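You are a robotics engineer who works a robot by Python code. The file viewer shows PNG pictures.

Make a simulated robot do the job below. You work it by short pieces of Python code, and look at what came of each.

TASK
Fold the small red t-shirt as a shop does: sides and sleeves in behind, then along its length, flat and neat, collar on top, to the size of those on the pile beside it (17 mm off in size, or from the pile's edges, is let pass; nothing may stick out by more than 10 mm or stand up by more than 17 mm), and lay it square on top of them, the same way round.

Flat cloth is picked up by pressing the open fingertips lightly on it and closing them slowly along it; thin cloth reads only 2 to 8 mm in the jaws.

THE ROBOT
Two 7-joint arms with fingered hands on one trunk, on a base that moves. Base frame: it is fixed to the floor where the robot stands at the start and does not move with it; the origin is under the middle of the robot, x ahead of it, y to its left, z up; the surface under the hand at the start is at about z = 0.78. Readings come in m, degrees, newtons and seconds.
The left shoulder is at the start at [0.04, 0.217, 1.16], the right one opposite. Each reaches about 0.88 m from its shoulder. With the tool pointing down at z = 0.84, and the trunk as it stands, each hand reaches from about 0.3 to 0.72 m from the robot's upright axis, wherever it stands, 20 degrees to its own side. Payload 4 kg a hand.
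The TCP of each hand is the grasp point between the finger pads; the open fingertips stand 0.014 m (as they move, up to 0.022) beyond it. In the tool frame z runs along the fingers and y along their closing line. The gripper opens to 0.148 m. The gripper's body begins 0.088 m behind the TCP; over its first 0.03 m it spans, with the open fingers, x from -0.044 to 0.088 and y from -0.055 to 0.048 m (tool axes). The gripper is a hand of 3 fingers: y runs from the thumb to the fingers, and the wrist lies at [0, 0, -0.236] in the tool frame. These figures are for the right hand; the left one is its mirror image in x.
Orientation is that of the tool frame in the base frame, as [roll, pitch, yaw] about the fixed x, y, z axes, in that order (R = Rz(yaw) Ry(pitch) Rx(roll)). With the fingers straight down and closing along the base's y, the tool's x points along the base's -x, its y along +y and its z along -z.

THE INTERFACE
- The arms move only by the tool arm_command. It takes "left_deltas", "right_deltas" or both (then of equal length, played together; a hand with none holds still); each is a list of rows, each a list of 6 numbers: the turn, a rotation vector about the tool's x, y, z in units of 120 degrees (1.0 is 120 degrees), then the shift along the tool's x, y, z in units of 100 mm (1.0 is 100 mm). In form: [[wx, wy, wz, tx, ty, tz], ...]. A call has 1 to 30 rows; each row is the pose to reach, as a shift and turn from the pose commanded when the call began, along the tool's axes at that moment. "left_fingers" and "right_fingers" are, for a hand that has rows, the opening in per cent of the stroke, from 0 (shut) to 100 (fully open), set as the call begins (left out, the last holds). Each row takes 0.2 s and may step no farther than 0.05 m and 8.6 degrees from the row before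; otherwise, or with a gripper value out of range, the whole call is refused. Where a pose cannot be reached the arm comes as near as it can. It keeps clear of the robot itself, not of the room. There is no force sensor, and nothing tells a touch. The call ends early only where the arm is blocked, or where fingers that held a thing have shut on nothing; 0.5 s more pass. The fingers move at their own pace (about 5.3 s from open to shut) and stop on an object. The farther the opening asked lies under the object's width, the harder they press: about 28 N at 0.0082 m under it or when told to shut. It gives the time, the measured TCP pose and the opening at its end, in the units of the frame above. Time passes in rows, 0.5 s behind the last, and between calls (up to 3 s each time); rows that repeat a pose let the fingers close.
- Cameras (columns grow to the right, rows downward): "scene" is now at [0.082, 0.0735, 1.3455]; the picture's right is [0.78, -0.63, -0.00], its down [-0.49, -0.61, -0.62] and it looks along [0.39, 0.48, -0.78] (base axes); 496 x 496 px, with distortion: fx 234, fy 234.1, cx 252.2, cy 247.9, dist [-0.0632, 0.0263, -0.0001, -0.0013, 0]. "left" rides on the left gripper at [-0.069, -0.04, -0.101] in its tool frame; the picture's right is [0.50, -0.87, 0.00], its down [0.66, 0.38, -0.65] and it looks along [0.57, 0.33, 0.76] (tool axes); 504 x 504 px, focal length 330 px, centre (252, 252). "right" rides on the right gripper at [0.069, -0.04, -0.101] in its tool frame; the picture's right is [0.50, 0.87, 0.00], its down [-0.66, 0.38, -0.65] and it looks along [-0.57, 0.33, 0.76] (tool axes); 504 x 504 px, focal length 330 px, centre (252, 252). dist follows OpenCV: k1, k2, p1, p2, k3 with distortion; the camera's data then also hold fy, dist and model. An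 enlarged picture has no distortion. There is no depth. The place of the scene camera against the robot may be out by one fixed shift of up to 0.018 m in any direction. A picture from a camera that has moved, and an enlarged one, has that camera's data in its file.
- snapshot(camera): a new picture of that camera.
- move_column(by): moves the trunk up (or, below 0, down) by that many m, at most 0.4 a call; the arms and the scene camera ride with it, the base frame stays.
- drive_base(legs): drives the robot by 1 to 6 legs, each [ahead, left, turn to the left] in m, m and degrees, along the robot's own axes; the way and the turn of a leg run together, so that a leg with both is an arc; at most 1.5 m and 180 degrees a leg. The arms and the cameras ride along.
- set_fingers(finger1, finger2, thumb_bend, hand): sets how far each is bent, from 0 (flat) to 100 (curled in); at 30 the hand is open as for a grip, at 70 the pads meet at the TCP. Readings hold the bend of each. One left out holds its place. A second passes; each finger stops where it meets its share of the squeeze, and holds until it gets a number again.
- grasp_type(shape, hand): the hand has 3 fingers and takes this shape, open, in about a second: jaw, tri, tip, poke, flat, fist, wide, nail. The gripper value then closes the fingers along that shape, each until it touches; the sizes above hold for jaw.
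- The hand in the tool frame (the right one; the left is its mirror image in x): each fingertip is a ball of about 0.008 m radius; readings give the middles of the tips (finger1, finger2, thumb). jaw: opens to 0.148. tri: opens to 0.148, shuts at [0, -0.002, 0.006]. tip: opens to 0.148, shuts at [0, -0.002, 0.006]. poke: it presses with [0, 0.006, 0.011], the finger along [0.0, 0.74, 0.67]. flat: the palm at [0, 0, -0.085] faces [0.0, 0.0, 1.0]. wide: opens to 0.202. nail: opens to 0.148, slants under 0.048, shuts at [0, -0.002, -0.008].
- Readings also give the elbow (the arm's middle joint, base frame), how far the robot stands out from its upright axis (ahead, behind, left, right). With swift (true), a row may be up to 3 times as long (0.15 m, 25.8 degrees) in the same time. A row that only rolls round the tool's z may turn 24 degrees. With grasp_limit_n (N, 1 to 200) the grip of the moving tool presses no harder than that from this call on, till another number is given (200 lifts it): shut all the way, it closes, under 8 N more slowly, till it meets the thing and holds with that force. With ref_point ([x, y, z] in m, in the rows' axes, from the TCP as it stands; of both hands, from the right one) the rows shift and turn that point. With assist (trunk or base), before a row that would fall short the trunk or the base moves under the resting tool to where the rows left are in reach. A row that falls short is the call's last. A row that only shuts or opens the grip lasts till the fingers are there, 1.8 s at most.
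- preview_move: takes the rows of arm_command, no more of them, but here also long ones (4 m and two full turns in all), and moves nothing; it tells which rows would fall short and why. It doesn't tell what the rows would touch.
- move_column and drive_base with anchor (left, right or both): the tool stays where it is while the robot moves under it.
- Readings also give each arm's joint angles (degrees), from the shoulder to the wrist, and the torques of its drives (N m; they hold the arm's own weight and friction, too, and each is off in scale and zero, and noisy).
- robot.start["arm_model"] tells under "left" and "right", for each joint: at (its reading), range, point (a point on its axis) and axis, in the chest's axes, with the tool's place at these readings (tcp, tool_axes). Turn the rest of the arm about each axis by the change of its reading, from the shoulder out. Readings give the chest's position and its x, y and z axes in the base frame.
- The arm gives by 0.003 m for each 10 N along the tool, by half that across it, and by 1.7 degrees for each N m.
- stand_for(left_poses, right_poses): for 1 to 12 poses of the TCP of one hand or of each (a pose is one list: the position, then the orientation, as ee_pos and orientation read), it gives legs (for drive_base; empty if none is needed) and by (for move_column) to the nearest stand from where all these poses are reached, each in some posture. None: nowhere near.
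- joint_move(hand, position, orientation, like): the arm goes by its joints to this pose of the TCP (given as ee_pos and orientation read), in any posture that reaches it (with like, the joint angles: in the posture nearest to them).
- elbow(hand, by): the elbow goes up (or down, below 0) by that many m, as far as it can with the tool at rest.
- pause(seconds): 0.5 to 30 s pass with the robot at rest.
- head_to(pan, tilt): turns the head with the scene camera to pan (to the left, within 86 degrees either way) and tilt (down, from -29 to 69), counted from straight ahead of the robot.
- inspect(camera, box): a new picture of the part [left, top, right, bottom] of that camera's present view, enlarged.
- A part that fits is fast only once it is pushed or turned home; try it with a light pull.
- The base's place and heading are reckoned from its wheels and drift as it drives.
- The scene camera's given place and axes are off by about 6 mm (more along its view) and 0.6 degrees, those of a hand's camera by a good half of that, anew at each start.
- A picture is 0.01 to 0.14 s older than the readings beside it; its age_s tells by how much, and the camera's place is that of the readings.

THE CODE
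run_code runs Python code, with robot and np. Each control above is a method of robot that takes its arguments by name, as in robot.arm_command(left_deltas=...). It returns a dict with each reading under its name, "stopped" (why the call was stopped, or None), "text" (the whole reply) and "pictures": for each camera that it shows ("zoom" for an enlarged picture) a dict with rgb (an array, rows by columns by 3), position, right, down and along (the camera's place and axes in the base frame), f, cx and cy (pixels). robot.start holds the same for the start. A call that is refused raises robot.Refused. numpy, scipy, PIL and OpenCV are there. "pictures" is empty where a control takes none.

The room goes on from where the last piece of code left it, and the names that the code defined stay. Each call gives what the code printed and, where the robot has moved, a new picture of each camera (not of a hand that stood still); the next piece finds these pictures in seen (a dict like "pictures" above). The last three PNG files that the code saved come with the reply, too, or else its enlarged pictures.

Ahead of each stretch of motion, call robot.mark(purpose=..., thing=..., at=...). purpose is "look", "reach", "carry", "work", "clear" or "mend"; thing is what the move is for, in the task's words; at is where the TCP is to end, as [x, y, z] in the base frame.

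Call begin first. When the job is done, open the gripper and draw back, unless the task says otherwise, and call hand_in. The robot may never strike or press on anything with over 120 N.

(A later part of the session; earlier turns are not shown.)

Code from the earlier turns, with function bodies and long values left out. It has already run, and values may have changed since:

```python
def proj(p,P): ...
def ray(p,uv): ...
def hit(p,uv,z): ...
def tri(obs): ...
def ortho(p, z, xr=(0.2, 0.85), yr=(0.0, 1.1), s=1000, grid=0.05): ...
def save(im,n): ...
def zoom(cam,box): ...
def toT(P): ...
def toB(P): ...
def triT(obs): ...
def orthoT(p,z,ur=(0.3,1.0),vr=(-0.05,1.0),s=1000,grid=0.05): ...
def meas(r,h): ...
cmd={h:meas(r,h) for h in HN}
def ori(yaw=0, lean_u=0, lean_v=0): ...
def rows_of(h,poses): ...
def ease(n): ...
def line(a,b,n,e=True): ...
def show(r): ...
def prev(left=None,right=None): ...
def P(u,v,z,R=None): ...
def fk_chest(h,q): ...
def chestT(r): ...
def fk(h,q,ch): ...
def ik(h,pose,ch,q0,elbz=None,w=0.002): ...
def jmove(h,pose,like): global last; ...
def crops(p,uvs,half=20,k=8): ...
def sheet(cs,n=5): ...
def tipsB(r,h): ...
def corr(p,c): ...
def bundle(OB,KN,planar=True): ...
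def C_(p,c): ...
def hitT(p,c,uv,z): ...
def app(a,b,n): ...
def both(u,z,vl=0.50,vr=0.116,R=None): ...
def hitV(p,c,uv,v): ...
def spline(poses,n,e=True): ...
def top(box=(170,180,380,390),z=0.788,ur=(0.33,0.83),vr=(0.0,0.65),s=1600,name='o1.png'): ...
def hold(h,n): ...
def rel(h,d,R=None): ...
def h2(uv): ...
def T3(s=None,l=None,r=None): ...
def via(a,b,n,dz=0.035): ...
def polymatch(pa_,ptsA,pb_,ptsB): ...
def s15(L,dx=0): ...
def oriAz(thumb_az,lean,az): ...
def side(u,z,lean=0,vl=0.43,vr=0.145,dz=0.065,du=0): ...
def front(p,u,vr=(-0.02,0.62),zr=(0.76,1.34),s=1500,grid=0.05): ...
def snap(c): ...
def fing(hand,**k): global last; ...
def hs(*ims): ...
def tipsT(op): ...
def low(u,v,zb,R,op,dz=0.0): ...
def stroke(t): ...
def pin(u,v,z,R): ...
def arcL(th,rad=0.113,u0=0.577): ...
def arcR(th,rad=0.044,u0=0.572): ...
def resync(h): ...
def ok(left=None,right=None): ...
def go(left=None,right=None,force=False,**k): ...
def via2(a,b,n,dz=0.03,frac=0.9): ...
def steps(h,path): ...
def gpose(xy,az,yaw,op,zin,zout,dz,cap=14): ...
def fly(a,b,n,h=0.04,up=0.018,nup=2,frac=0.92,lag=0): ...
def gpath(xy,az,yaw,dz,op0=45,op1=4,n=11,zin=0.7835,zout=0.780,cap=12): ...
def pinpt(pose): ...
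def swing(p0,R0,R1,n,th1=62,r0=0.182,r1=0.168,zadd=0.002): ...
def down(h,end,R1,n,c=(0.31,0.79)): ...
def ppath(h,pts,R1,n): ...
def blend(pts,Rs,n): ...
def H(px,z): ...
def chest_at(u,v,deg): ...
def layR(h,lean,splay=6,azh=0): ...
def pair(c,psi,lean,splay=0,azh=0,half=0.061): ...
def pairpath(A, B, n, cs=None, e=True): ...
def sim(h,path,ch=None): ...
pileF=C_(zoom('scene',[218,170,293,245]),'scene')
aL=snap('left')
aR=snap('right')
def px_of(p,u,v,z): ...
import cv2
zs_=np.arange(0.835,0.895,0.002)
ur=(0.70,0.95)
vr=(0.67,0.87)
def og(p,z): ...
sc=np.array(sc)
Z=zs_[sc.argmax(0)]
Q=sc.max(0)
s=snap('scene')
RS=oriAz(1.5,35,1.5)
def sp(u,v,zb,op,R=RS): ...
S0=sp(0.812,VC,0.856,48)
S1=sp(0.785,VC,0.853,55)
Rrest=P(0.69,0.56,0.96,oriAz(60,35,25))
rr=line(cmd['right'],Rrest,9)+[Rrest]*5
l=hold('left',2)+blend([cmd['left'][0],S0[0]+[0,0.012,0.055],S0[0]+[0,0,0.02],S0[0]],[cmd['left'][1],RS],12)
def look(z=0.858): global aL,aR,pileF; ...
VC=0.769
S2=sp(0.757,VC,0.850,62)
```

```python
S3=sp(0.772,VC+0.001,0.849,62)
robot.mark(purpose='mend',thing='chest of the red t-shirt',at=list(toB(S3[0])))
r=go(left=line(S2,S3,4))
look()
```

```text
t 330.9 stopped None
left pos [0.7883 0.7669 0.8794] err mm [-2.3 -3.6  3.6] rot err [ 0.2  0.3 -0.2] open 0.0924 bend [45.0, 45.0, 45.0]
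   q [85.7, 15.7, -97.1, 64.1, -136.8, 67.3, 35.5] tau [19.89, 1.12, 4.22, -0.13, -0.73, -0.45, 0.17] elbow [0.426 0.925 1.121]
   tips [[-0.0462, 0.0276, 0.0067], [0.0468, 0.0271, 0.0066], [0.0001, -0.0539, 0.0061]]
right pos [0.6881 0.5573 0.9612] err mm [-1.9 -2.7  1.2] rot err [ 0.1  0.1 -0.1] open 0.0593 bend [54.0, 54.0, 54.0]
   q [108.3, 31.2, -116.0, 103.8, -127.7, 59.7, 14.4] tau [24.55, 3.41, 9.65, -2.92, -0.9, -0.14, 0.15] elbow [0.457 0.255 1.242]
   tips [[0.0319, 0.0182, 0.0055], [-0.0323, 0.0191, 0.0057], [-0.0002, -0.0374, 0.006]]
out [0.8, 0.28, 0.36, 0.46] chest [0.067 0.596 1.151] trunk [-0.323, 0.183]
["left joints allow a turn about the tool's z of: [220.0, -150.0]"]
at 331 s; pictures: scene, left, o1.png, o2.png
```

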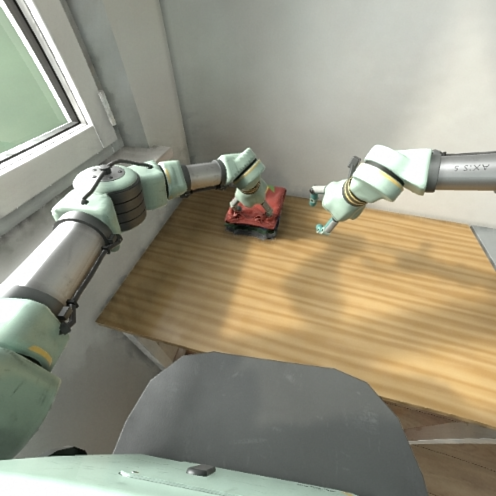

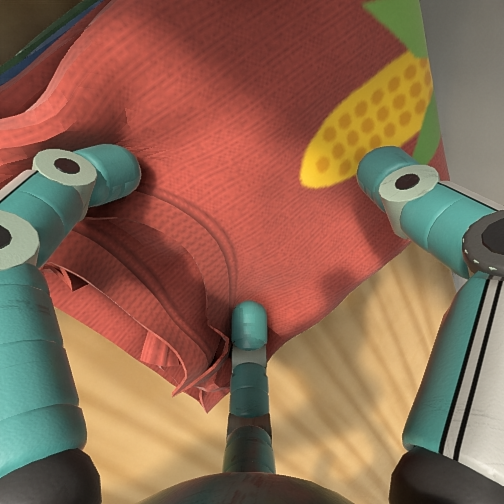

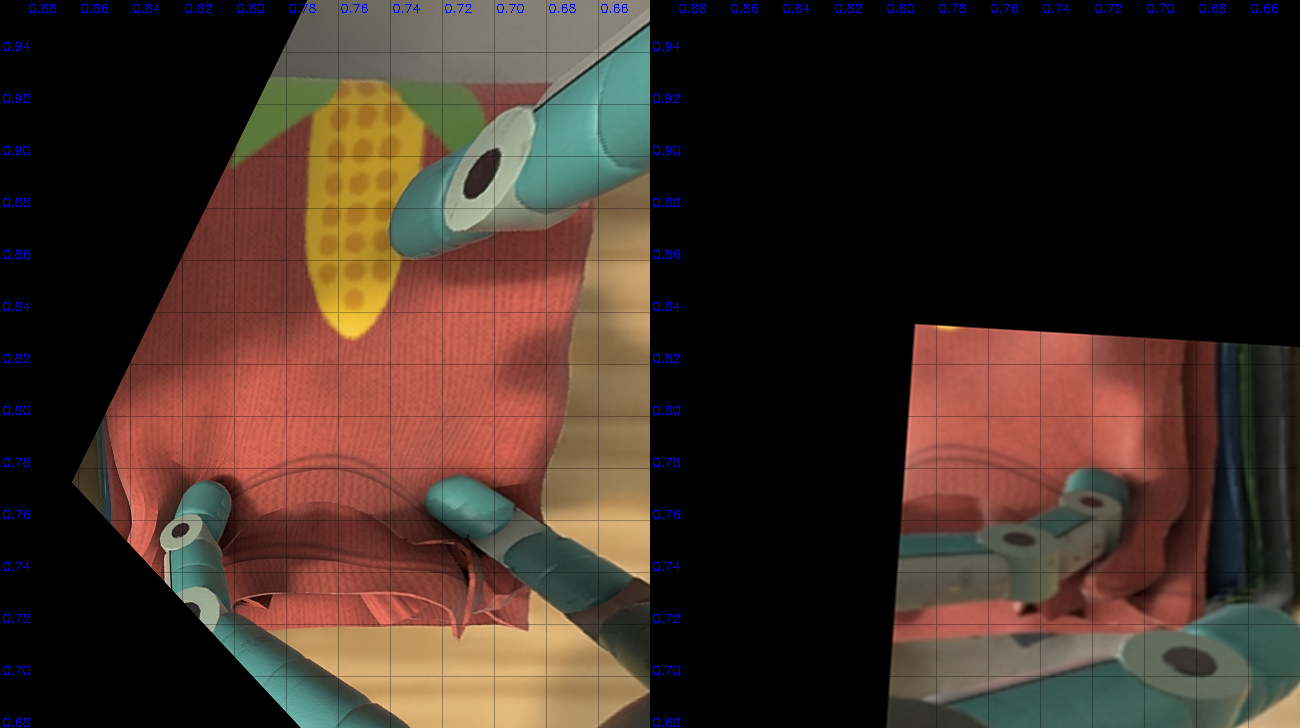

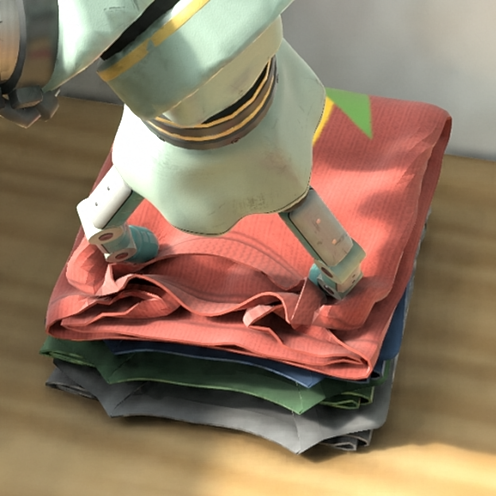

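```python
robot.mark(purpose='clear',thing='red t-shirt',at=list(toB([0.80,0.80,0.965])))
V=P(0.80,0.80,0.965,oriAz(-35,46,1.5))
l=line(S3,(S3[0]+[0.001,0,0.018],RS),2,False); l+=line(l[-1],V,7)
r=go(left=l,lf=50)
look(0.855)
```

```text
t 334.4 stopped None
left pos [0.7998 0.7979 0.9662] err mm [-0.2 -2.1  1.2] rot err [ 0.  -0.1 -0. ] open 0.0744 bend [50.0, 50.0, 50.0]
   q [95.7, 22.7, -104.2, 75.9, -140.2, 61.3, 12.0] tau [21.34, 1.12, 6.31, -0.45, -0.7, -0.45, 0.13] elbow [0.41  0.968 1.179]
   tips [[-0.038, 0.0215, 0.006], [0.0389, 0.0222, 0.0058], [0.0001, -0.0446, 0.0063]]
right pos [0.6885 0.5575 0.9612] err mm [-1.5 -2.5  1.2] rot err [ 0.1  0.1 -0.1] open 0.0593 bend [54.0, 54.0, 54.0]
   q [108.4, 31.3, -116.0, 104.0, -127.8, 59.8, 14.5] tau [24.1, 2.89, 9.39, -3.56, -0.79, -0.21, 0.08] elbow [0.456 0.255 1.242]
   tips [[0.0319, 0.0182, 0.0055], [-0.0323, 0.0191, 0.0057], [-0.0002, -0.0374, 0.006]]
out [0.8, 0.28, 0.41, 0.46] chest [0.068 0.596 1.151] trunk [-0.323, 0.183]
["left joints allow a turn about the tool's z of: [210.0, -180.0]"]
at 334 s; pictures: scene, left, o1.png, o2.png
```

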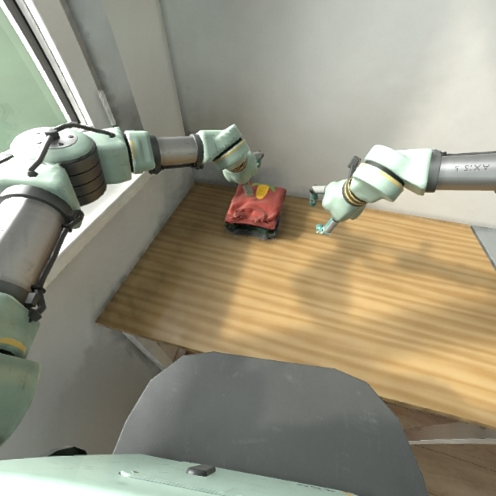

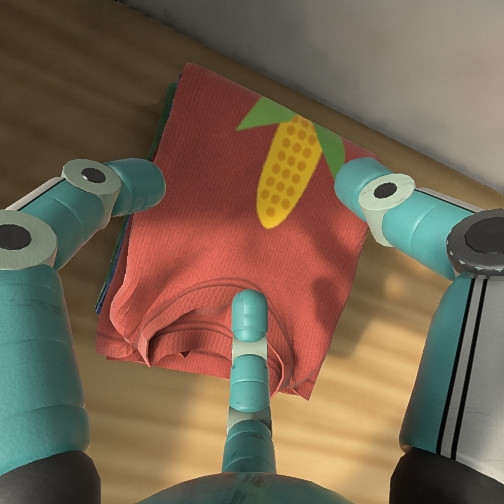

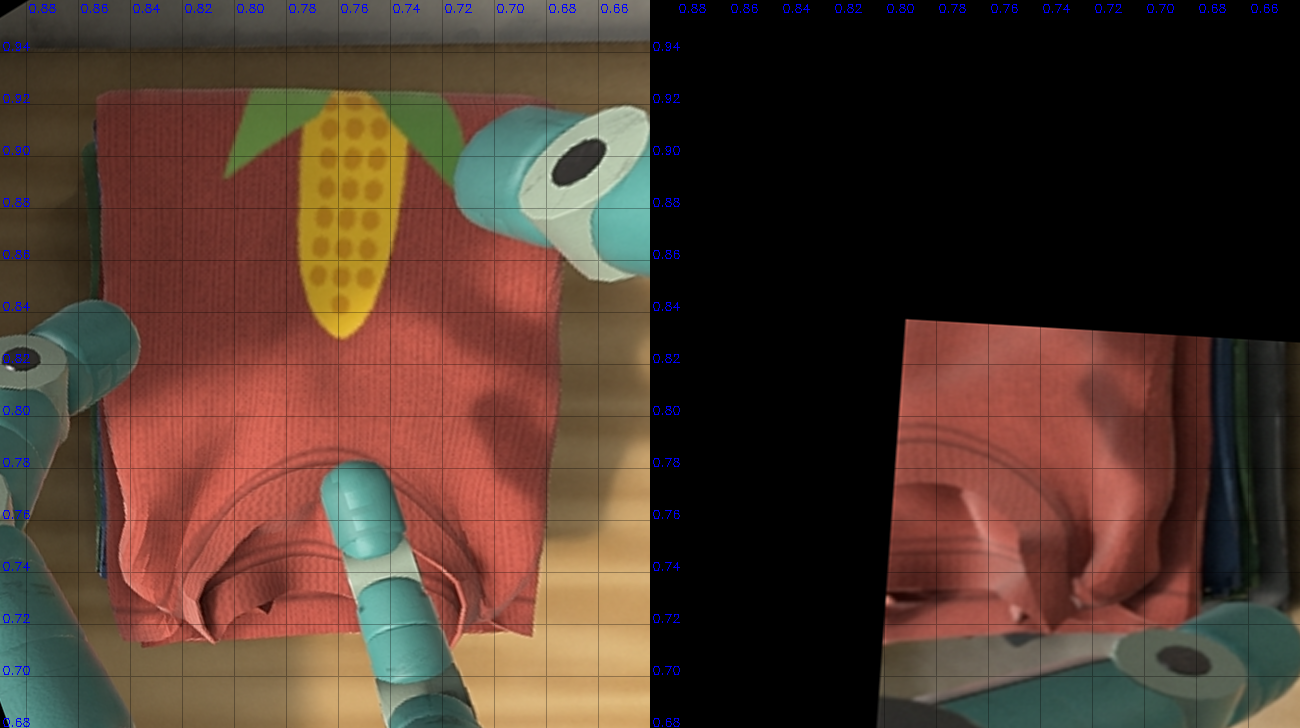

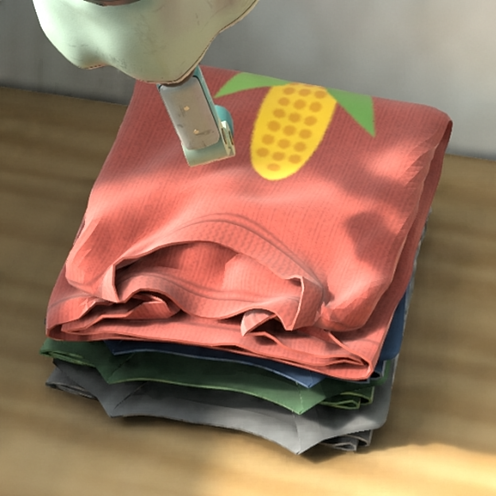

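```python
zl_=C_(zoom('left',[85,240,235,390]),'left'); zl2=C_(zoom('left',[215,270,365,420]),'left'); zs=C_(zoom('scene',[222,190,282,250]),'scene'); zr_=C_(zoom('right',[0,20,180,200]),'right')
save(hs(zl_['rgb'],zl2['rgb']),'o1.png'); save(hs(zs['rgb'],zr_['rgb']),'o2.png')
print(toT(aL['position']),toT(aR['position']))
```

```text
[0.77637721 0.82711654 1.08970266] [0.70113032 0.52333213 1.08151358]
at 334 s; pictures: o1.png, o2.png
```

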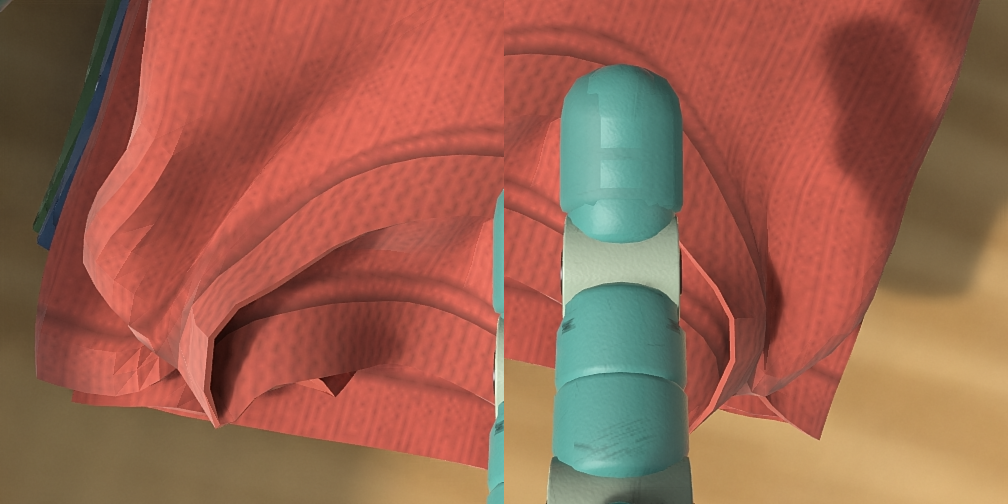

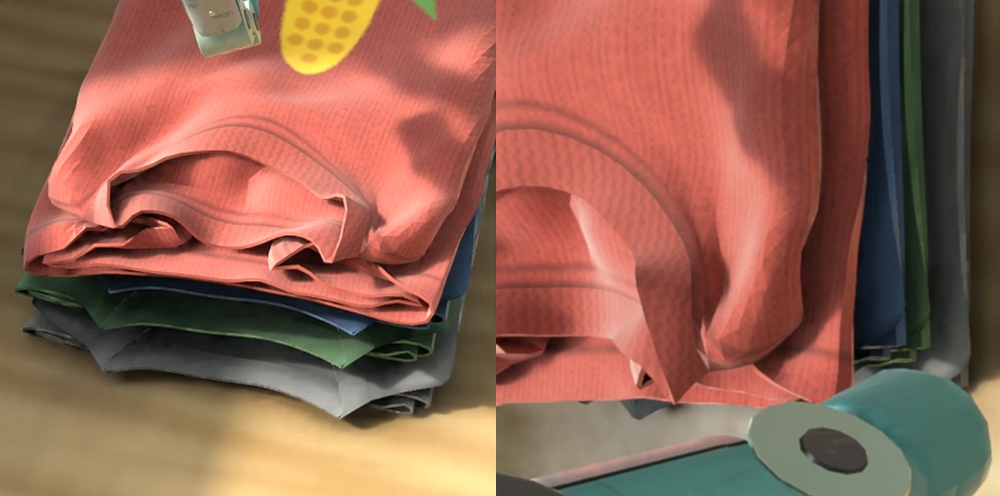

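```python
print('L neck',triT([(zl_,(218,427)),(zs,(113,226))]))
print('L collar top',triT([(zl_,(211,338)),(zs,(110,183))]))
print('R collar top',triT([(zl2,(228,320)),(zs,(346,200)),(zr_,(138,262))]))
print('R neck',triT([(zl2,(190,432)),(zs,(333,265)),(zr_,(178,402))]))
print('R hem',triT([(zl2,(315,439)),(zs,(431,318))]))
print('L hem',triT([(zl_,(37,378)),(zs,(24,262))]),triT([(zl_,(73,402)),(zs,(35,275))]))
print('collar seam',triT([(zl_,(495,125)),(zs,(243,115))]))
print('blue necks',toT(hit(zs,(355,333),0.831)).round(4),toT(hit(zs,(108,292),0.832)).round(4))
print('corn tip',triT([(aL,(268,228)),(zs,(305,74))]))
print('leaf L',triT([(aL,(235,130)),(pileF,(215,97))]))
for z in (0.865,0.87): print('far sil',z,toT(hit(pileF,(290,77),z)).round(4),toT(hit(aL,(300,114),z)).round(4),toT(hit(pileF,(440,108),z)).round(4))
```

```text
L neck (array([0.7155, 0.8093, 0.8676]), array([0.0011, 0.0011]))
L collar top (array([0.7324, 0.8159, 0.8738]), array([0.0007, 0.0007]))
R collar top (array([0.7435, 0.7255, 0.878 ]), array([0.0038, 0.0019, 0.0051]))
R neck (array([0.7146, 0.7233, 0.869 ]), array([0.0011, 0.0013, 0.0007]))
R hem (array([0.7138, 0.6847, 0.8521]), array([0.0014, 0.0014]))
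L hem (array([0.7106, 0.8447, 0.8454]), array([0.0015, 0.0015])) (array([0.7068, 0.8378, 0.8435]), array([0.0027, 0.0027]))
collar seam (array([0.7856, 0.7771, 0.8745]), array([0.0006, 0.0006]))
blue necks [0.7192 0.7154 0.831 ] [0.716  0.8145 0.832 ]
corn tip (array([0.8271, 0.7615, 0.8678]), array([0.0005, 0.0005]))
leaf L (array([0.8815, 0.8061, 0.875 ]), array([0.0002, 0.0002]))
far sil 0.865 [0.9264 0.774  0.865 ] [0.9197 0.7627 0.865 ] [0.918  0.6873 0.865 ]
far sil 0.87 [0.9187 0.7725 0.87  ] [0.9165 0.7642 0.87  ] [0.9104 0.6867 0.87  ]
at 334 s; pictures: none, as the robot has not moved
```

```python
RD2=oriAz(-1,52,-1)
D0=sp(0.860,0.769,0.853,62,RD2); D1=sp(0.870,0.769,0.853,62,RD2); D2=sp(0.884,0.769,0.853,62,RD2)
l=blend([cmd['left'][0],D0[0]+[-0.012,0.004,0.04],D0[0]],[cmd['left'][1],RD2],10)
print(steps('left',l),sim('left',l+[D1,D2])[-3:],ok(l+[D1,D2]))
robot.mark(purpose='mend',thing='red t-shirt, squared on the pile',at=list(toB(D1[0])))
r=go(left=l,lf=62)
look(0.855)
```

```text
(np.float64(0.014401379870136078), np.float64(4.389956279567312)) [([79, 9, -90, 44, -145, 44, 38], 0.0, [0.43, 0.88, 1.08]), ([78, 6, -89, 37, -141, 42, 33], 0.0, [0.44, 0.86, 1.08]), ([78, -1, -84, 21, -132, 37, 19], 0.0, [0.44, 0.82, 1.08])] True
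t 337.0 stopped None
left pos [0.8713 0.7668 0.886 ] err mm [-0.5 -1.9  1.7] rot err [ 0.1  0.2 -0.1] open 0.0905 bend [45.0, 46.0, 45.0]
   q [79.0, 9.4, -90.2, 46.2, -146.7, 46.0, 38.6] tau [21.37, 0.09, 4.29, 0.85, -0.36, -0.36, 0.1] elbow [0.431 0.886 1.082]
   tips [[-0.0464, 0.0269, 0.006], [0.0463, 0.0261, 0.006], [0.0002, -0.0542, 0.0052]]
right pos [0.6882 0.5572 0.9616] err mm [-1.8 -2.8  1.6] rot err [ 0.1  0.1 -0.1] open 0.0593 bend [54.0, 54.0, 54.0]
   q [108.4, 31.3, -116.0, 104.0, -127.8, 59.8, 14.5] tau [23.31, 2.71, 9.79, -3.38, -0.67, -0.31, 0.05] elbow [0.456 0.254 1.242]
   tips [[0.0319, 0.0182, 0.0055], [-0.0323, 0.0191, 0.0057], [-0.0002, -0.0374, 0.006]]
out [0.87, 0.28, 0.31, 0.46] chest [0.068 0.596 1.151] trunk [-0.323, 0.183]
["left joints allow a turn about the tool's z of: [240.0, -150.0]"]
at 337 s; pictures: scene, left, o1.png, o2.png
```

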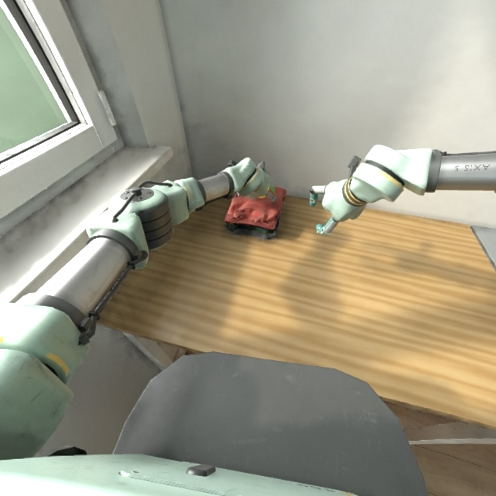

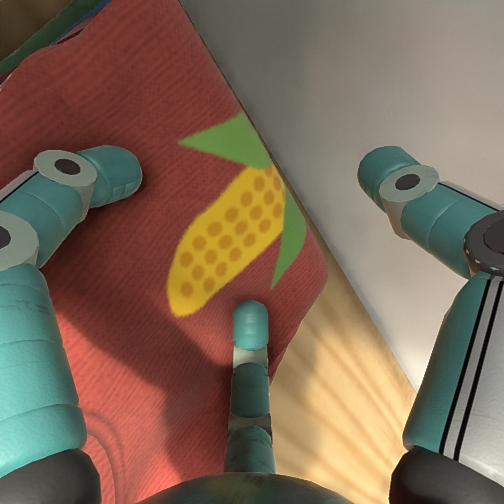

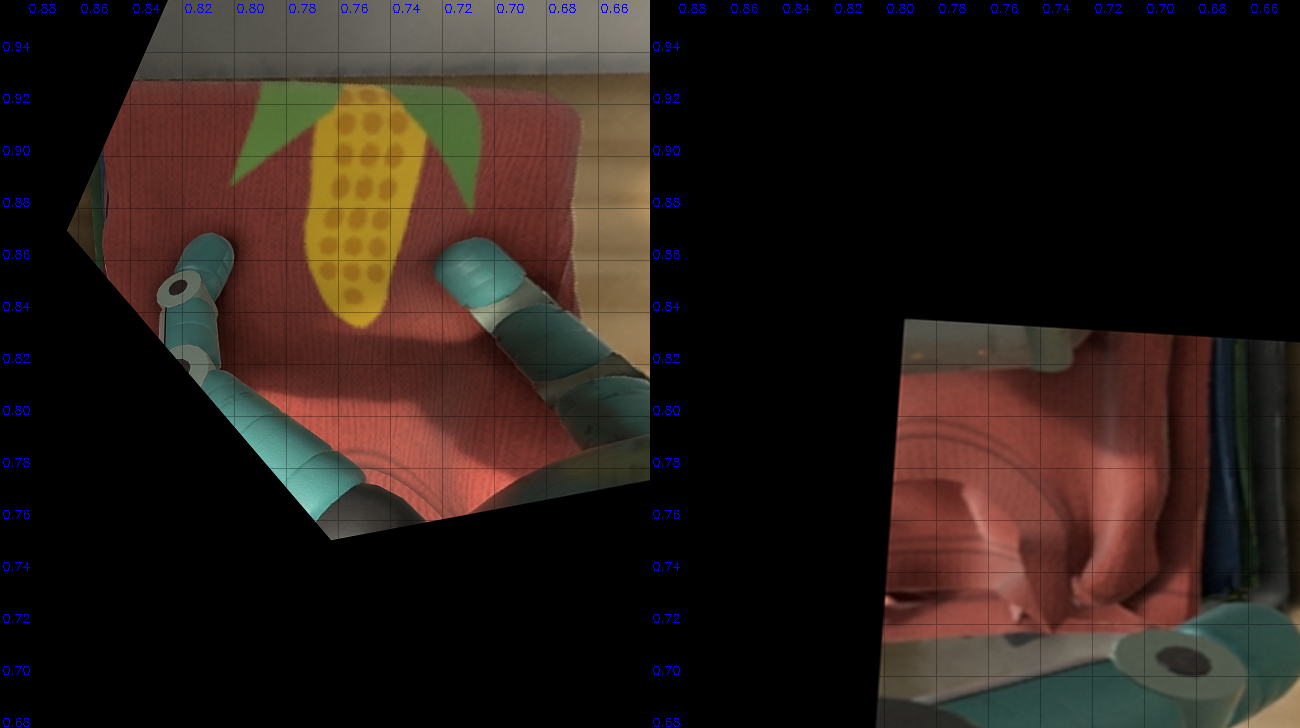

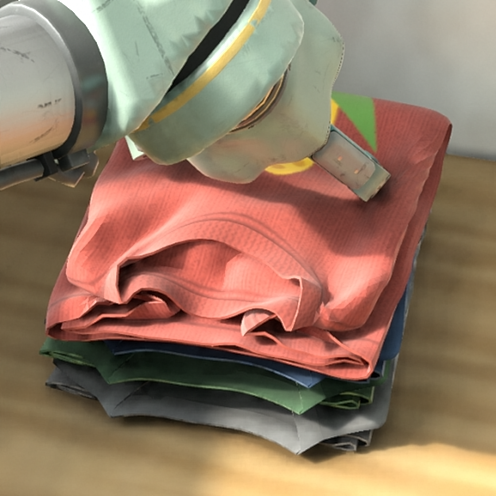

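```python
prevF=pileF; prevR=aR
Da=sp(0.860,0.769,0.849,62,RD2); D1=sp(0.872,0.769,0.849,62,RD2)
r=go(left=line(D0,Da,2)+line(Da,D1,4))
look(0.855)
save(hs(prevF['rgb'],pileF['rgb']),'o2.png')
```

```text
t 338.6 stopped None
left pos [0.8833 0.7662 0.884 ] err mm [-0.6 -2.6  3.7] rot err [ 0.   0.3 -0.3] open 0.0924 bend [45.0, 45.0, 45.0]
   q [78.6, 5.6, -88.7, 37.1, -141.0, 42.4, 32.1] tau [19.61, 0.3, 2.98, 0.38, -0.29, -0.27, 0.08] elbow [0.434 0.861 1.08 ]
   tips [[-0.0464, 0.0269, 0.006], [0.0467, 0.0276, 0.0056], [0.0002, -0.0542, 0.0052]]
right pos [0.6878 0.557  0.9615] err mm [-2.2 -3.   1.5] rot err [ 0.1  0.1 -0.1] open 0.0593 bend [54.0, 54.0, 54.0]
   q [108.3, 31.2, -116.0, 103.8, -127.7, 59.7, 14.3] tau [23.65, 3.26, 9.75, -3.18, -0.77, -0.21, 0.11] elbow [0.457 0.255 1.242]
   tips [[0.0319, 0.0182, 0.0055], [-0.0323, 0.0191, 0.0057], [-0.0002, -0.0374, 0.006]]
out [0.88, 0.28, 0.29, 0.46] chest [0.067 0.596 1.151] trunk [-0.323, 0.183]
["left joints allow a turn about the tool's z of: [220.0, -150.0]"]
at 339 s; pictures: scene, left, o1.png, o2.png
```

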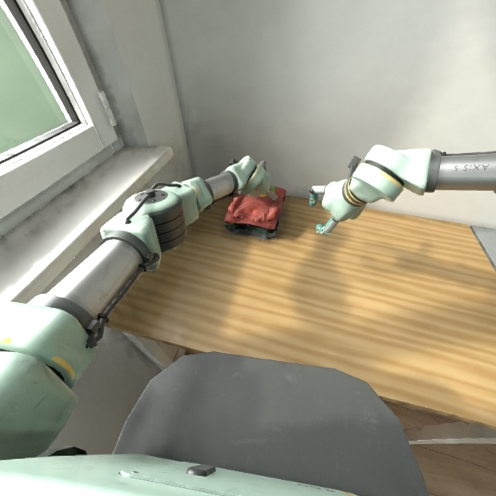

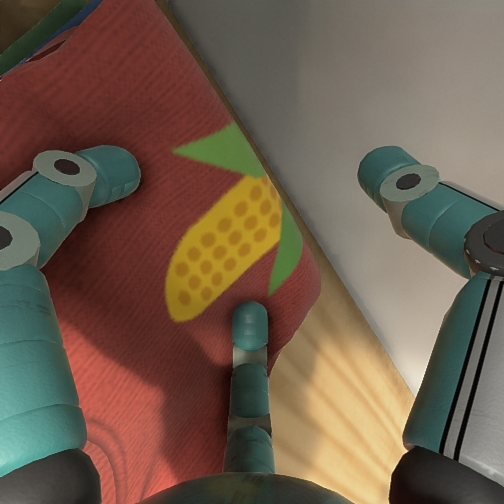

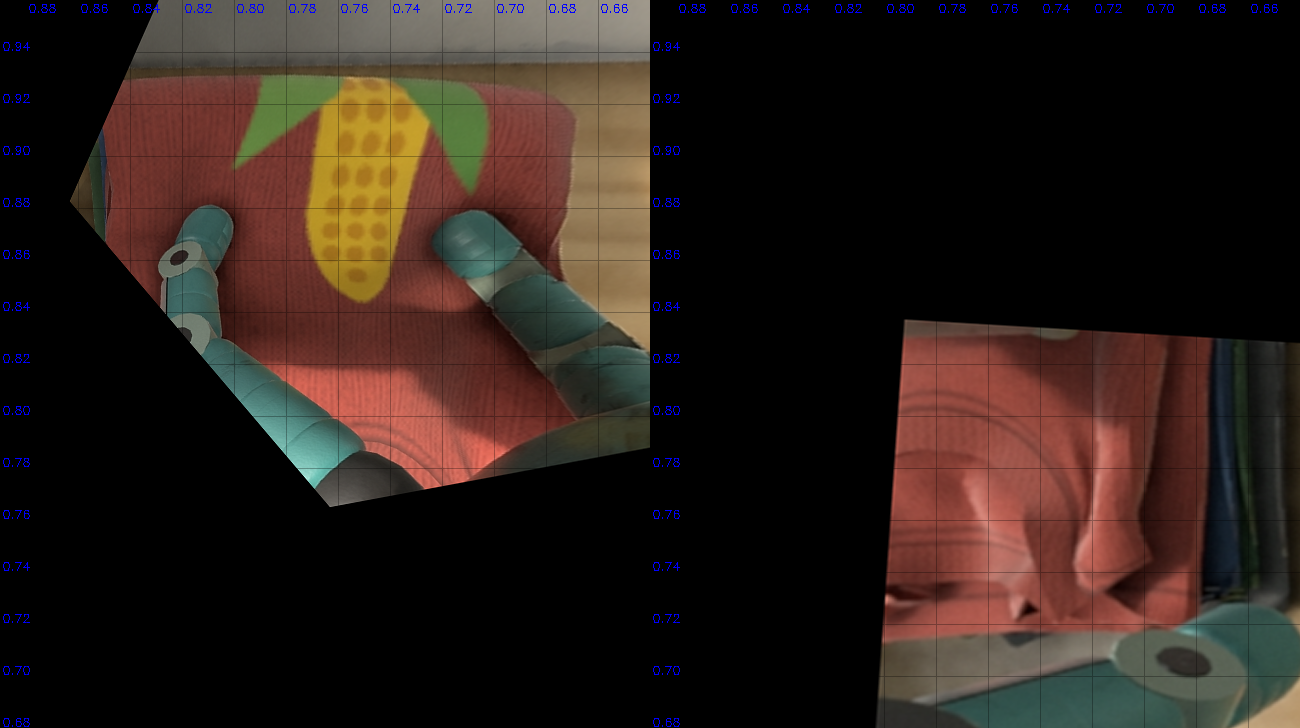

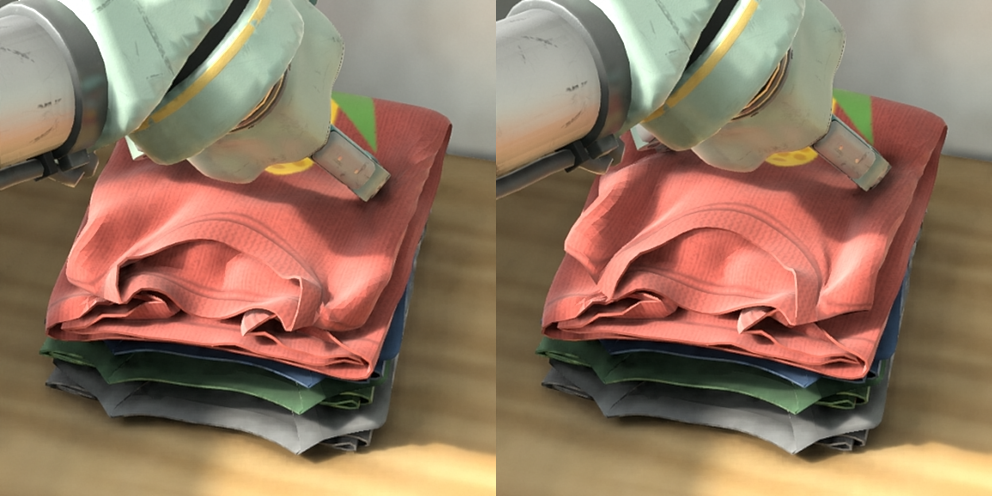

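```python
RP=oriAz(0.5,11.5,0.5)
def pp(u,zb=0.8365,v=0.7665): return low(u,v,zb,RP,100,-0.0016)
P0=pp(0.694)
print((tipsT(100)@RP.T+P0[0]).round(4))
U=(D1[0]+[-0.003,0,0.02],RD2)
l=line(D1,U,2,False)+blend([U[0],(0.82,0.768,0.922),(0.752,0.767,0.905),P0[0]+[0,0,0.02],P0[0]],[RD2,RP],15)
for p in l[::2]: print((tipsT(100)@p[1].T+p[0])[[0,2]][:,[0,2]].round(3).tolist())
print(steps('left',l),sim('left',l)[-1],ok(l+line(P0,pp(0.714),3)))
```

```text
[[0.6946 0.6955 0.8429]
 [0.6934 0.8375 0.8429]
 [0.8145 0.7676 0.8674]]
[[0.861, 0.854], [0.938, 0.951]]
[[0.851, 0.868], [0.931, 0.963]]
[[0.829, 0.879], [0.916, 0.967]]
[[0.8, 0.89], [0.895, 0.969]]
[[0.766, 0.895], [0.87, 0.963]]
[[0.733, 0.891], [0.843, 0.946]]
[[0.707, 0.876], [0.822, 0.919]]
[[0.695, 0.858], [0.813, 0.89]]
[[0.695, 0.843], [0.815, 0.867]]
(np.float64(0.0161254787212022), np.float64(3.374214919931336)) ([86, 10, -97, 48, -119, 86, 9], 0.0, [0.44, 0.89, 1.13]) True
at 341 s; pictures: scene
```

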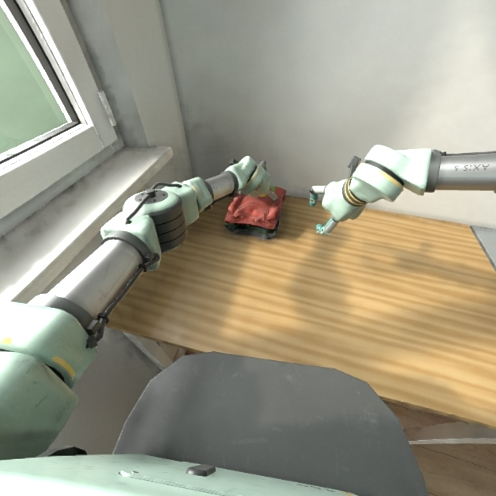

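```python
P0=pp(0.693)
U=(D1[0]+[-0.002,0,0.032],RD2)
l=line(D1,U,3,False)+blend([U[0],(0.82,0.768,0.94),(0.745,0.767,0.915),P0[0]+[-0.001,0,0.022],P0[0]],[RD2,RP],15)
print([ (tipsT(100)@p[1].T+p[0])[0,[0,2]].round(3).tolist() for p in l])
r=go(left=l,lf=100)
prevF=pileF; look(0.85); save(hs(prevF['rgb'],pileF['rgb']),'o2.png')
```

```text
[[0.861, 0.855], [0.861, 0.866], [0.86, 0.876], [0.852, 0.881], [0.842, 0.888], [0.829, 0.895], [0.815, 0.902], [0.798, 0.908], [0.78, 0.912], [0.76, 0.912], [0.741, 0.909], [0.724, 0.903], [0.71, 0.894], [0.701, 0.882], [0.695, 0.87], [0.693, 0.859], [0.693, 0.85], [0.694, 0.843]]
t 345.3 stopped None
left pos [0.7319 0.7648 0.8581] err mm [-0.1 -2.1  1.1] rot err [ 0.2 -0.1 -0.3] open 0.1476 bend [30.0, 30.0, 30.0]
   q [88.3, 10.8, -99.7, 52.2, -117.1, 84.9, 12.1] tau [22.64, 0.61, 4.61, -0.71, -0.3, -0.2, 0.12] elbow [0.435 0.895 1.134]
   tips [[-0.0716, 0.0406, 0.0058], [0.0711, 0.0411, 0.0057], [0.0006, -0.0822, 0.006]]
right pos [0.6886 0.5572 0.9611] err mm [-1.4 -2.8  1.1] rot err [ 0.1  0.1 -0.1] open 0.0593 bend [54.0, 54.0, 54.0]
   q [108.7, 31.3, -115.9, 104.0, -127.5, 59.9, 14.3] tau [24.13, 3.54, 9.53, -3.17, -0.78, -0.22, 0.13] elbow [0.456 0.254 1.242]
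   tips [[0.0319, 0.0182, 0.0055], [-0.0323, 0.0191, 0.0057], [-0.0002, -0.0374, 0.006]]
out [0.78, 0.28, 0.33, 0.46] chest [0.069 0.596 1.149] trunk [-0.323, 0.183]
["left joints allow a turn about the tool's z of: [180.0, -180.0]"]
at 346 s; pictures: scene, left, o1.png, o2.png
```

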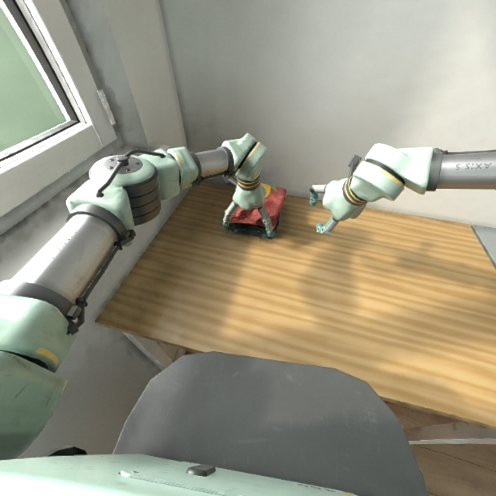

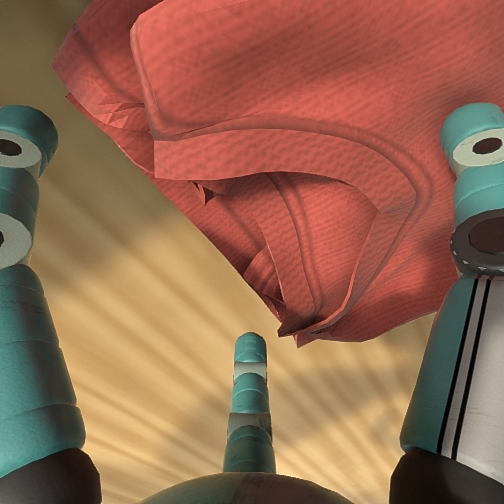

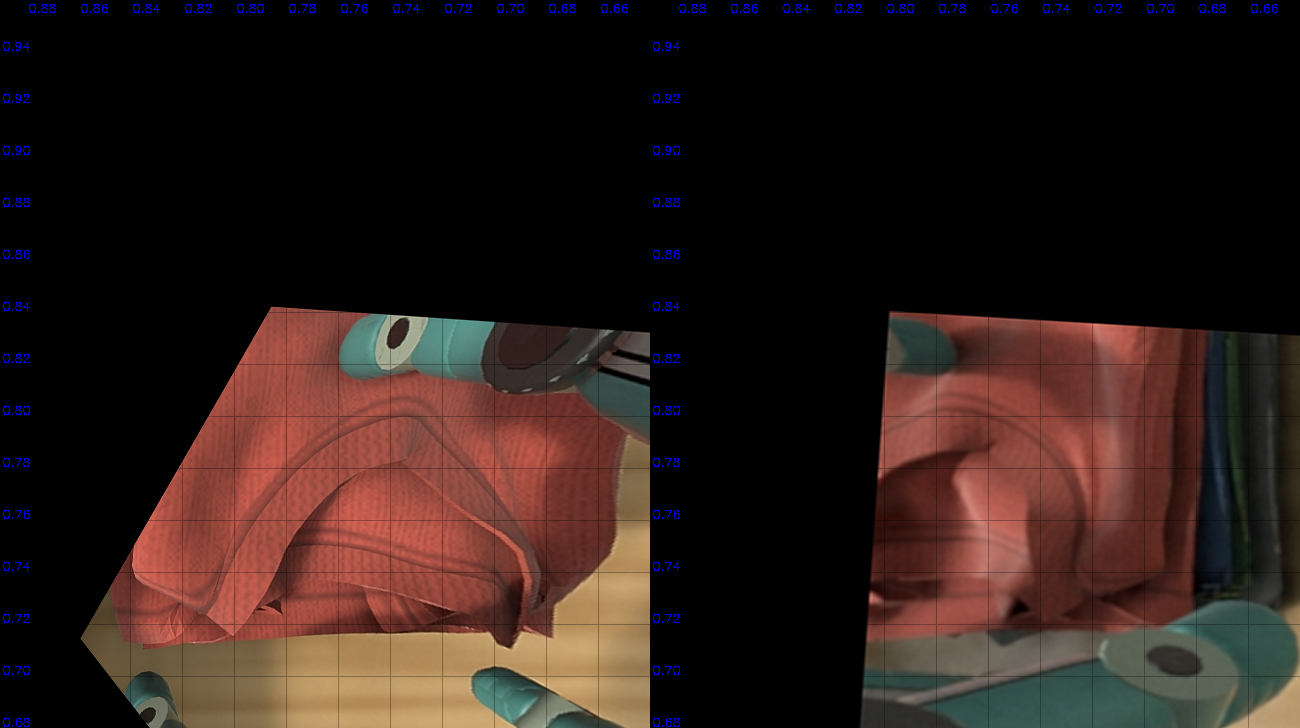

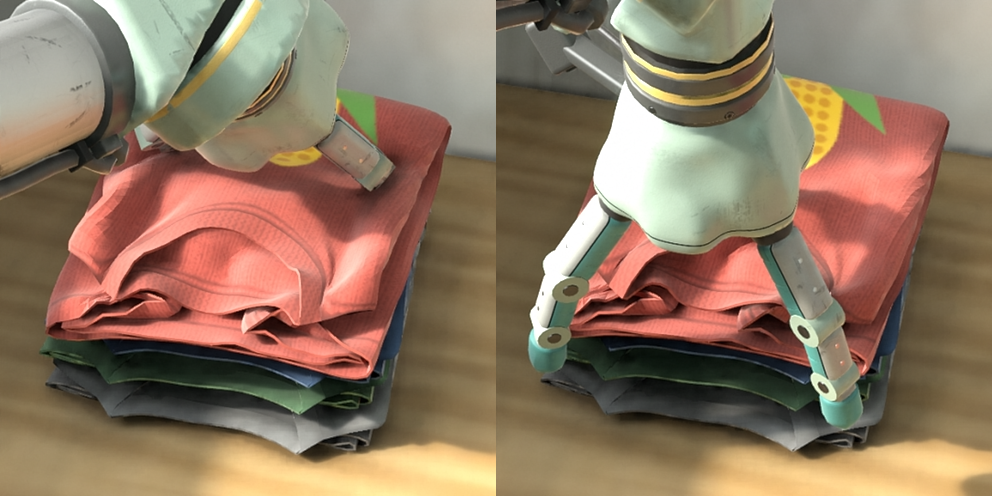

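```python
P1=pp(0.713)
r=go(left=line(P0,P1,7))
prevF=pileF; look(0.85); save(hs(prevF['rgb'],pileF['rgb']),'o2.png')
```

```text
t 348.1 stopped None
left pos [0.7515 0.7644 0.8578] err mm [-0.5 -2.4  0.8] rot err [ 0.3 -0.2 -0.3] open 0.1476 bend [30.0, 30.0, 30.0]
   q [87.5, 6.1, -99.3, 40.7, -115.1, 84.9, 5.0] tau [23.72, 1.25, 3.89, -0.11, -0.48, -0.21, 0.19] elbow [0.44  0.866 1.129]
   tips [[-0.0704, 0.041, 0.0047], [0.0711, 0.0411, 0.0057], [0.0006, -0.0822, 0.006]]
right pos [0.6886 0.5571 0.9612] err mm [-1.4 -2.9  1.2] rot err [ 0.1  0.1 -0.1] open 0.0593 bend [54.0, 54.0, 54.0]
   q [108.7, 31.3, -115.9, 104.0, -127.4, 59.9, 14.2] tau [23.85, 3.39, 9.61, -3.22, -0.81, -0.23, 0.08] elbow [0.456 0.254 1.241]
   tips [[0.0319, 0.0182, 0.0055], [-0.0323, 0.0191, 0.0057], [-0.0002, -0.0374, 0.006]]
out [0.8, 0.28, 0.3, 0.46] chest [0.069 0.596 1.149] trunk [-0.323, 0.183]
["left joints allow a turn about the tool's z of: [170.0, -170.0]"]
at 348 s; pictures: scene, left, o1.png, o2.png
```

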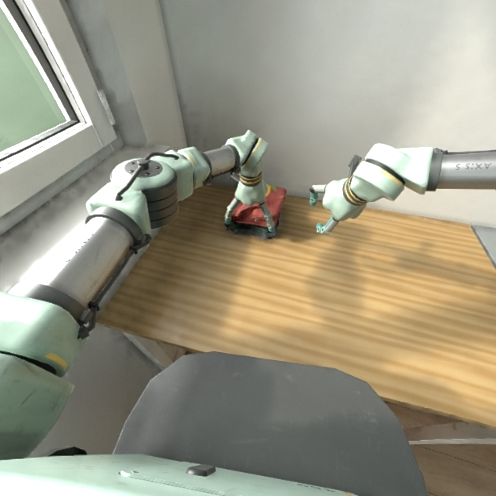

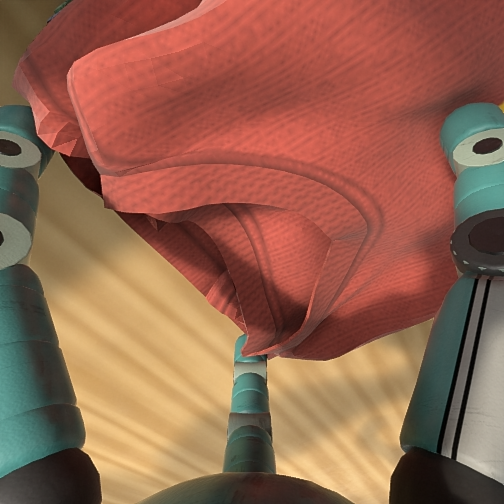

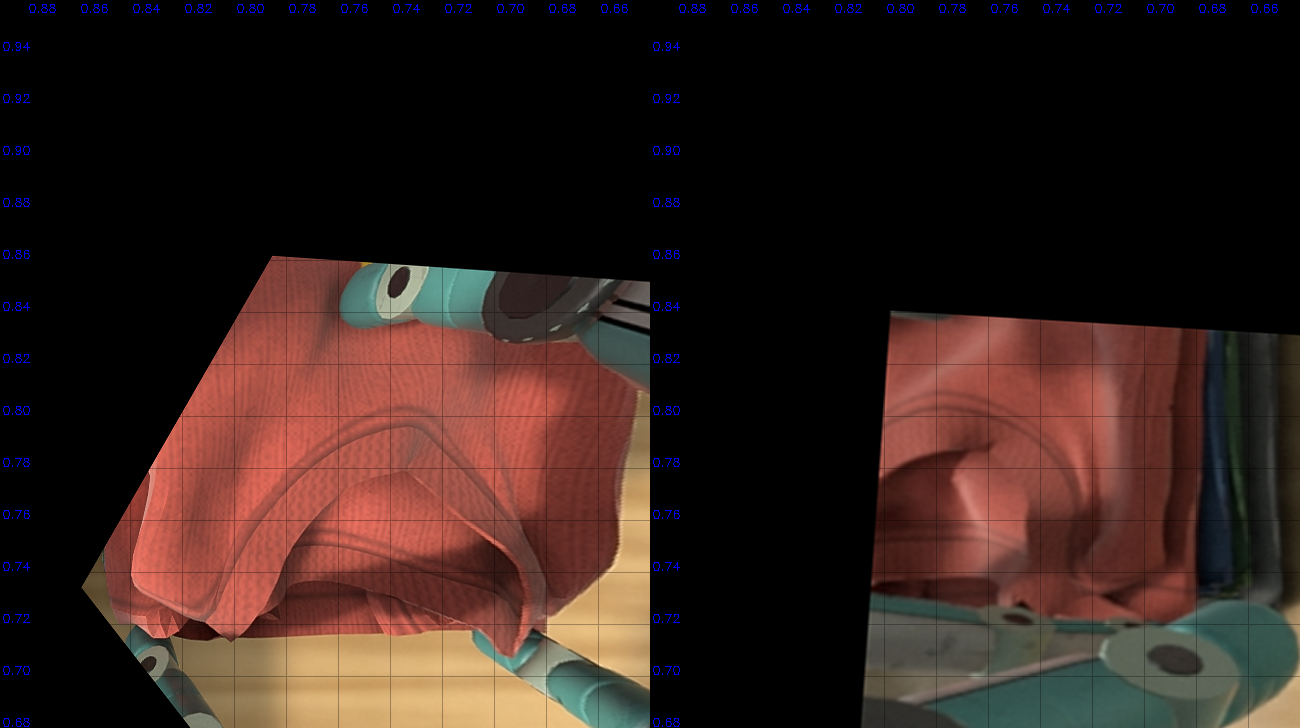

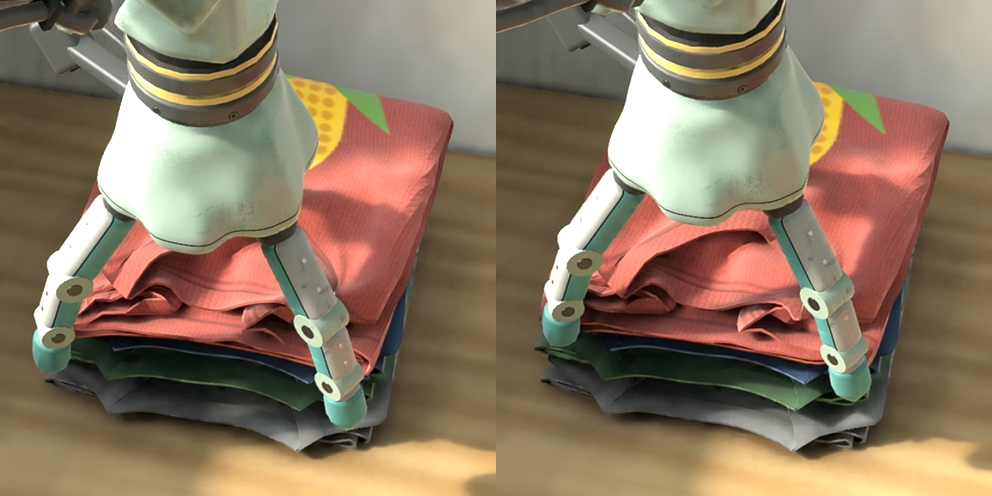

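```python
RD3=oriAz(0,53,0)
E0=sp(0.855,0.7705,0.851,96,RD3); E1=sp(0.869,0.7705,0.851,96,RD3)
U=(P1[0]+[-0.006,0,0.012],RP)
l=line(P1,U,2,False)+blend([U[0],(0.752,0.767,0.905),(0.81,0.769,0.932),E0[0]+[-0.004,0,0.026],E0[0]],[RP,RD3],14)
print([ (tipsT(98)@p[1].T+p[0])[0,[0,2]].round(3).tolist() for p in l])
print(steps('left',l),sim('left',l+[E1])[-1],ok(l+[E1]))
robot.mark(purpose='mend',thing='fold of the red t-shirt, to the edge of the pile',at=list(toB(E1[0])))
```

```text
[[0.711, 0.849], [0.708, 0.855], [0.709, 0.863], [0.711, 0.872], [0.714, 0.882], [0.722, 0.891], [0.734, 0.898], [0.752, 0.902], [0.772, 0.904], [0.794, 0.905], [0.815, 0.903], [0.832, 0.898], [0.844, 0.889], [0.85, 0.878], [0.853, 0.866], [0.855, 0.857]]
(np.float64(0.020311104747845744), np.float64(3.6904892492924923)) ([80, 5, -91, 35, -140, 41, 34], 0.0, [0.44, 0.85, 1.08]) True
at 348 s; pictures: scene
```

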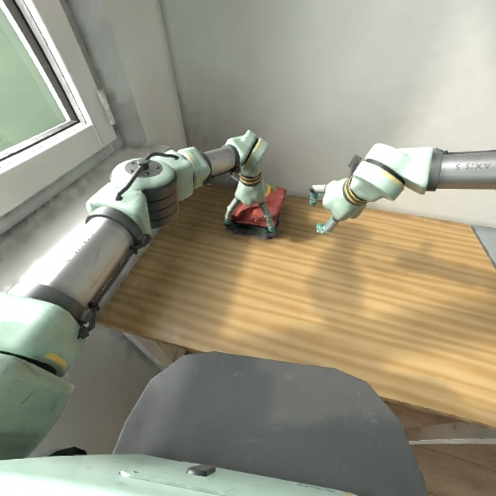

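```python
U=(P1[0]+[-0.012,0,0.008],RP)
l=line(P1,U,2,False)+blend([U[0],(0.742,0.767,0.903),(0.805,0.769,0.932),E0[0]+[-0.004,0,0.026],E0[0]],[RP,RD3],14)
print([ (tipsT(98)@p[1].T+p[0])[0,[0,2]].round(3).tolist() for p in l])
r=go(left=l,lf=96)
prevF=pileF; look(0.858); save(hs(prevF['rgb'],pileF['rgb']),'o2.png'); print(toT(aL['position']))
```

```text
[[0.708, 0.847], [0.702, 0.851], [0.702, 0.859], [0.702, 0.87], [0.705, 0.881], [0.712, 0.89], [0.725, 0.897], [0.743, 0.902], [0.765, 0.904], [0.789, 0.905], [0.811, 0.903], [0.83, 0.899], [0.843, 0.89], [0.85, 0.879], [0.853, 0.867], [0.855, 0.857]]
t 349.5 stopped stopped in row 5 (left hand): the held thing left the tool; the commanded pose is now the measured one
left pos [0.7382 0.7646 0.8968] err mm [-135.8   -5.9    4.2] rot err [ 0.3 35.2  0.4] open 0.1368 bend [32.0, 32.0, 33.0]
   q [91.8, 14.3, -99.4, 61.3, -120.6, 82.7, 19.5] tau [23.05, 1.01, 5.45, -0.47, -0.45, -0.3, 0.15] elbow [0.43  0.917 1.156]
   tips [[-0.0666, 0.0382, 0.0071], [0.0672, 0.0397, 0.0064], [-0.0005, -0.0793, 0.0059]]
right pos [0.6882 0.5573 0.9614] err mm [-1.8 -2.7  1.4] rot err [ 0.1  0.1 -0.1] open 0.0593 bend [54.0, 54.0, 54.0]
   q [108.7, 31.3, -115.9, 104.0, -127.4, 59.9, 14.2] tau [23.46, 2.88, 9.22, -3.89, -0.75, -0.24, 0.09] elbow [0.456 0.254 1.241]
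   tips [[0.0319, 0.0182, 0.0055], [-0.0323, 0.0191, 0.0057], [-0.0002, -0.0374, 0.006]]
out [0.78, 0.28, 0.35, 0.46] chest [0.068 0.596 1.149] trunk [-0.32, 0.186]
["left joints allow a turn about the tool's z of: [190.0, -170.0]", 'stopped in row 5 (left hand): the held thing left the tool; the commanded pose is now the measured one']
STOPPED stopped in row 5 (left hand): the held thing left the tool; the commanded pose is now the measured one
[0.74602952 0.8315356  1.00685403]
at 349 s; pictures: scene, left, o1.png, o2.png
```

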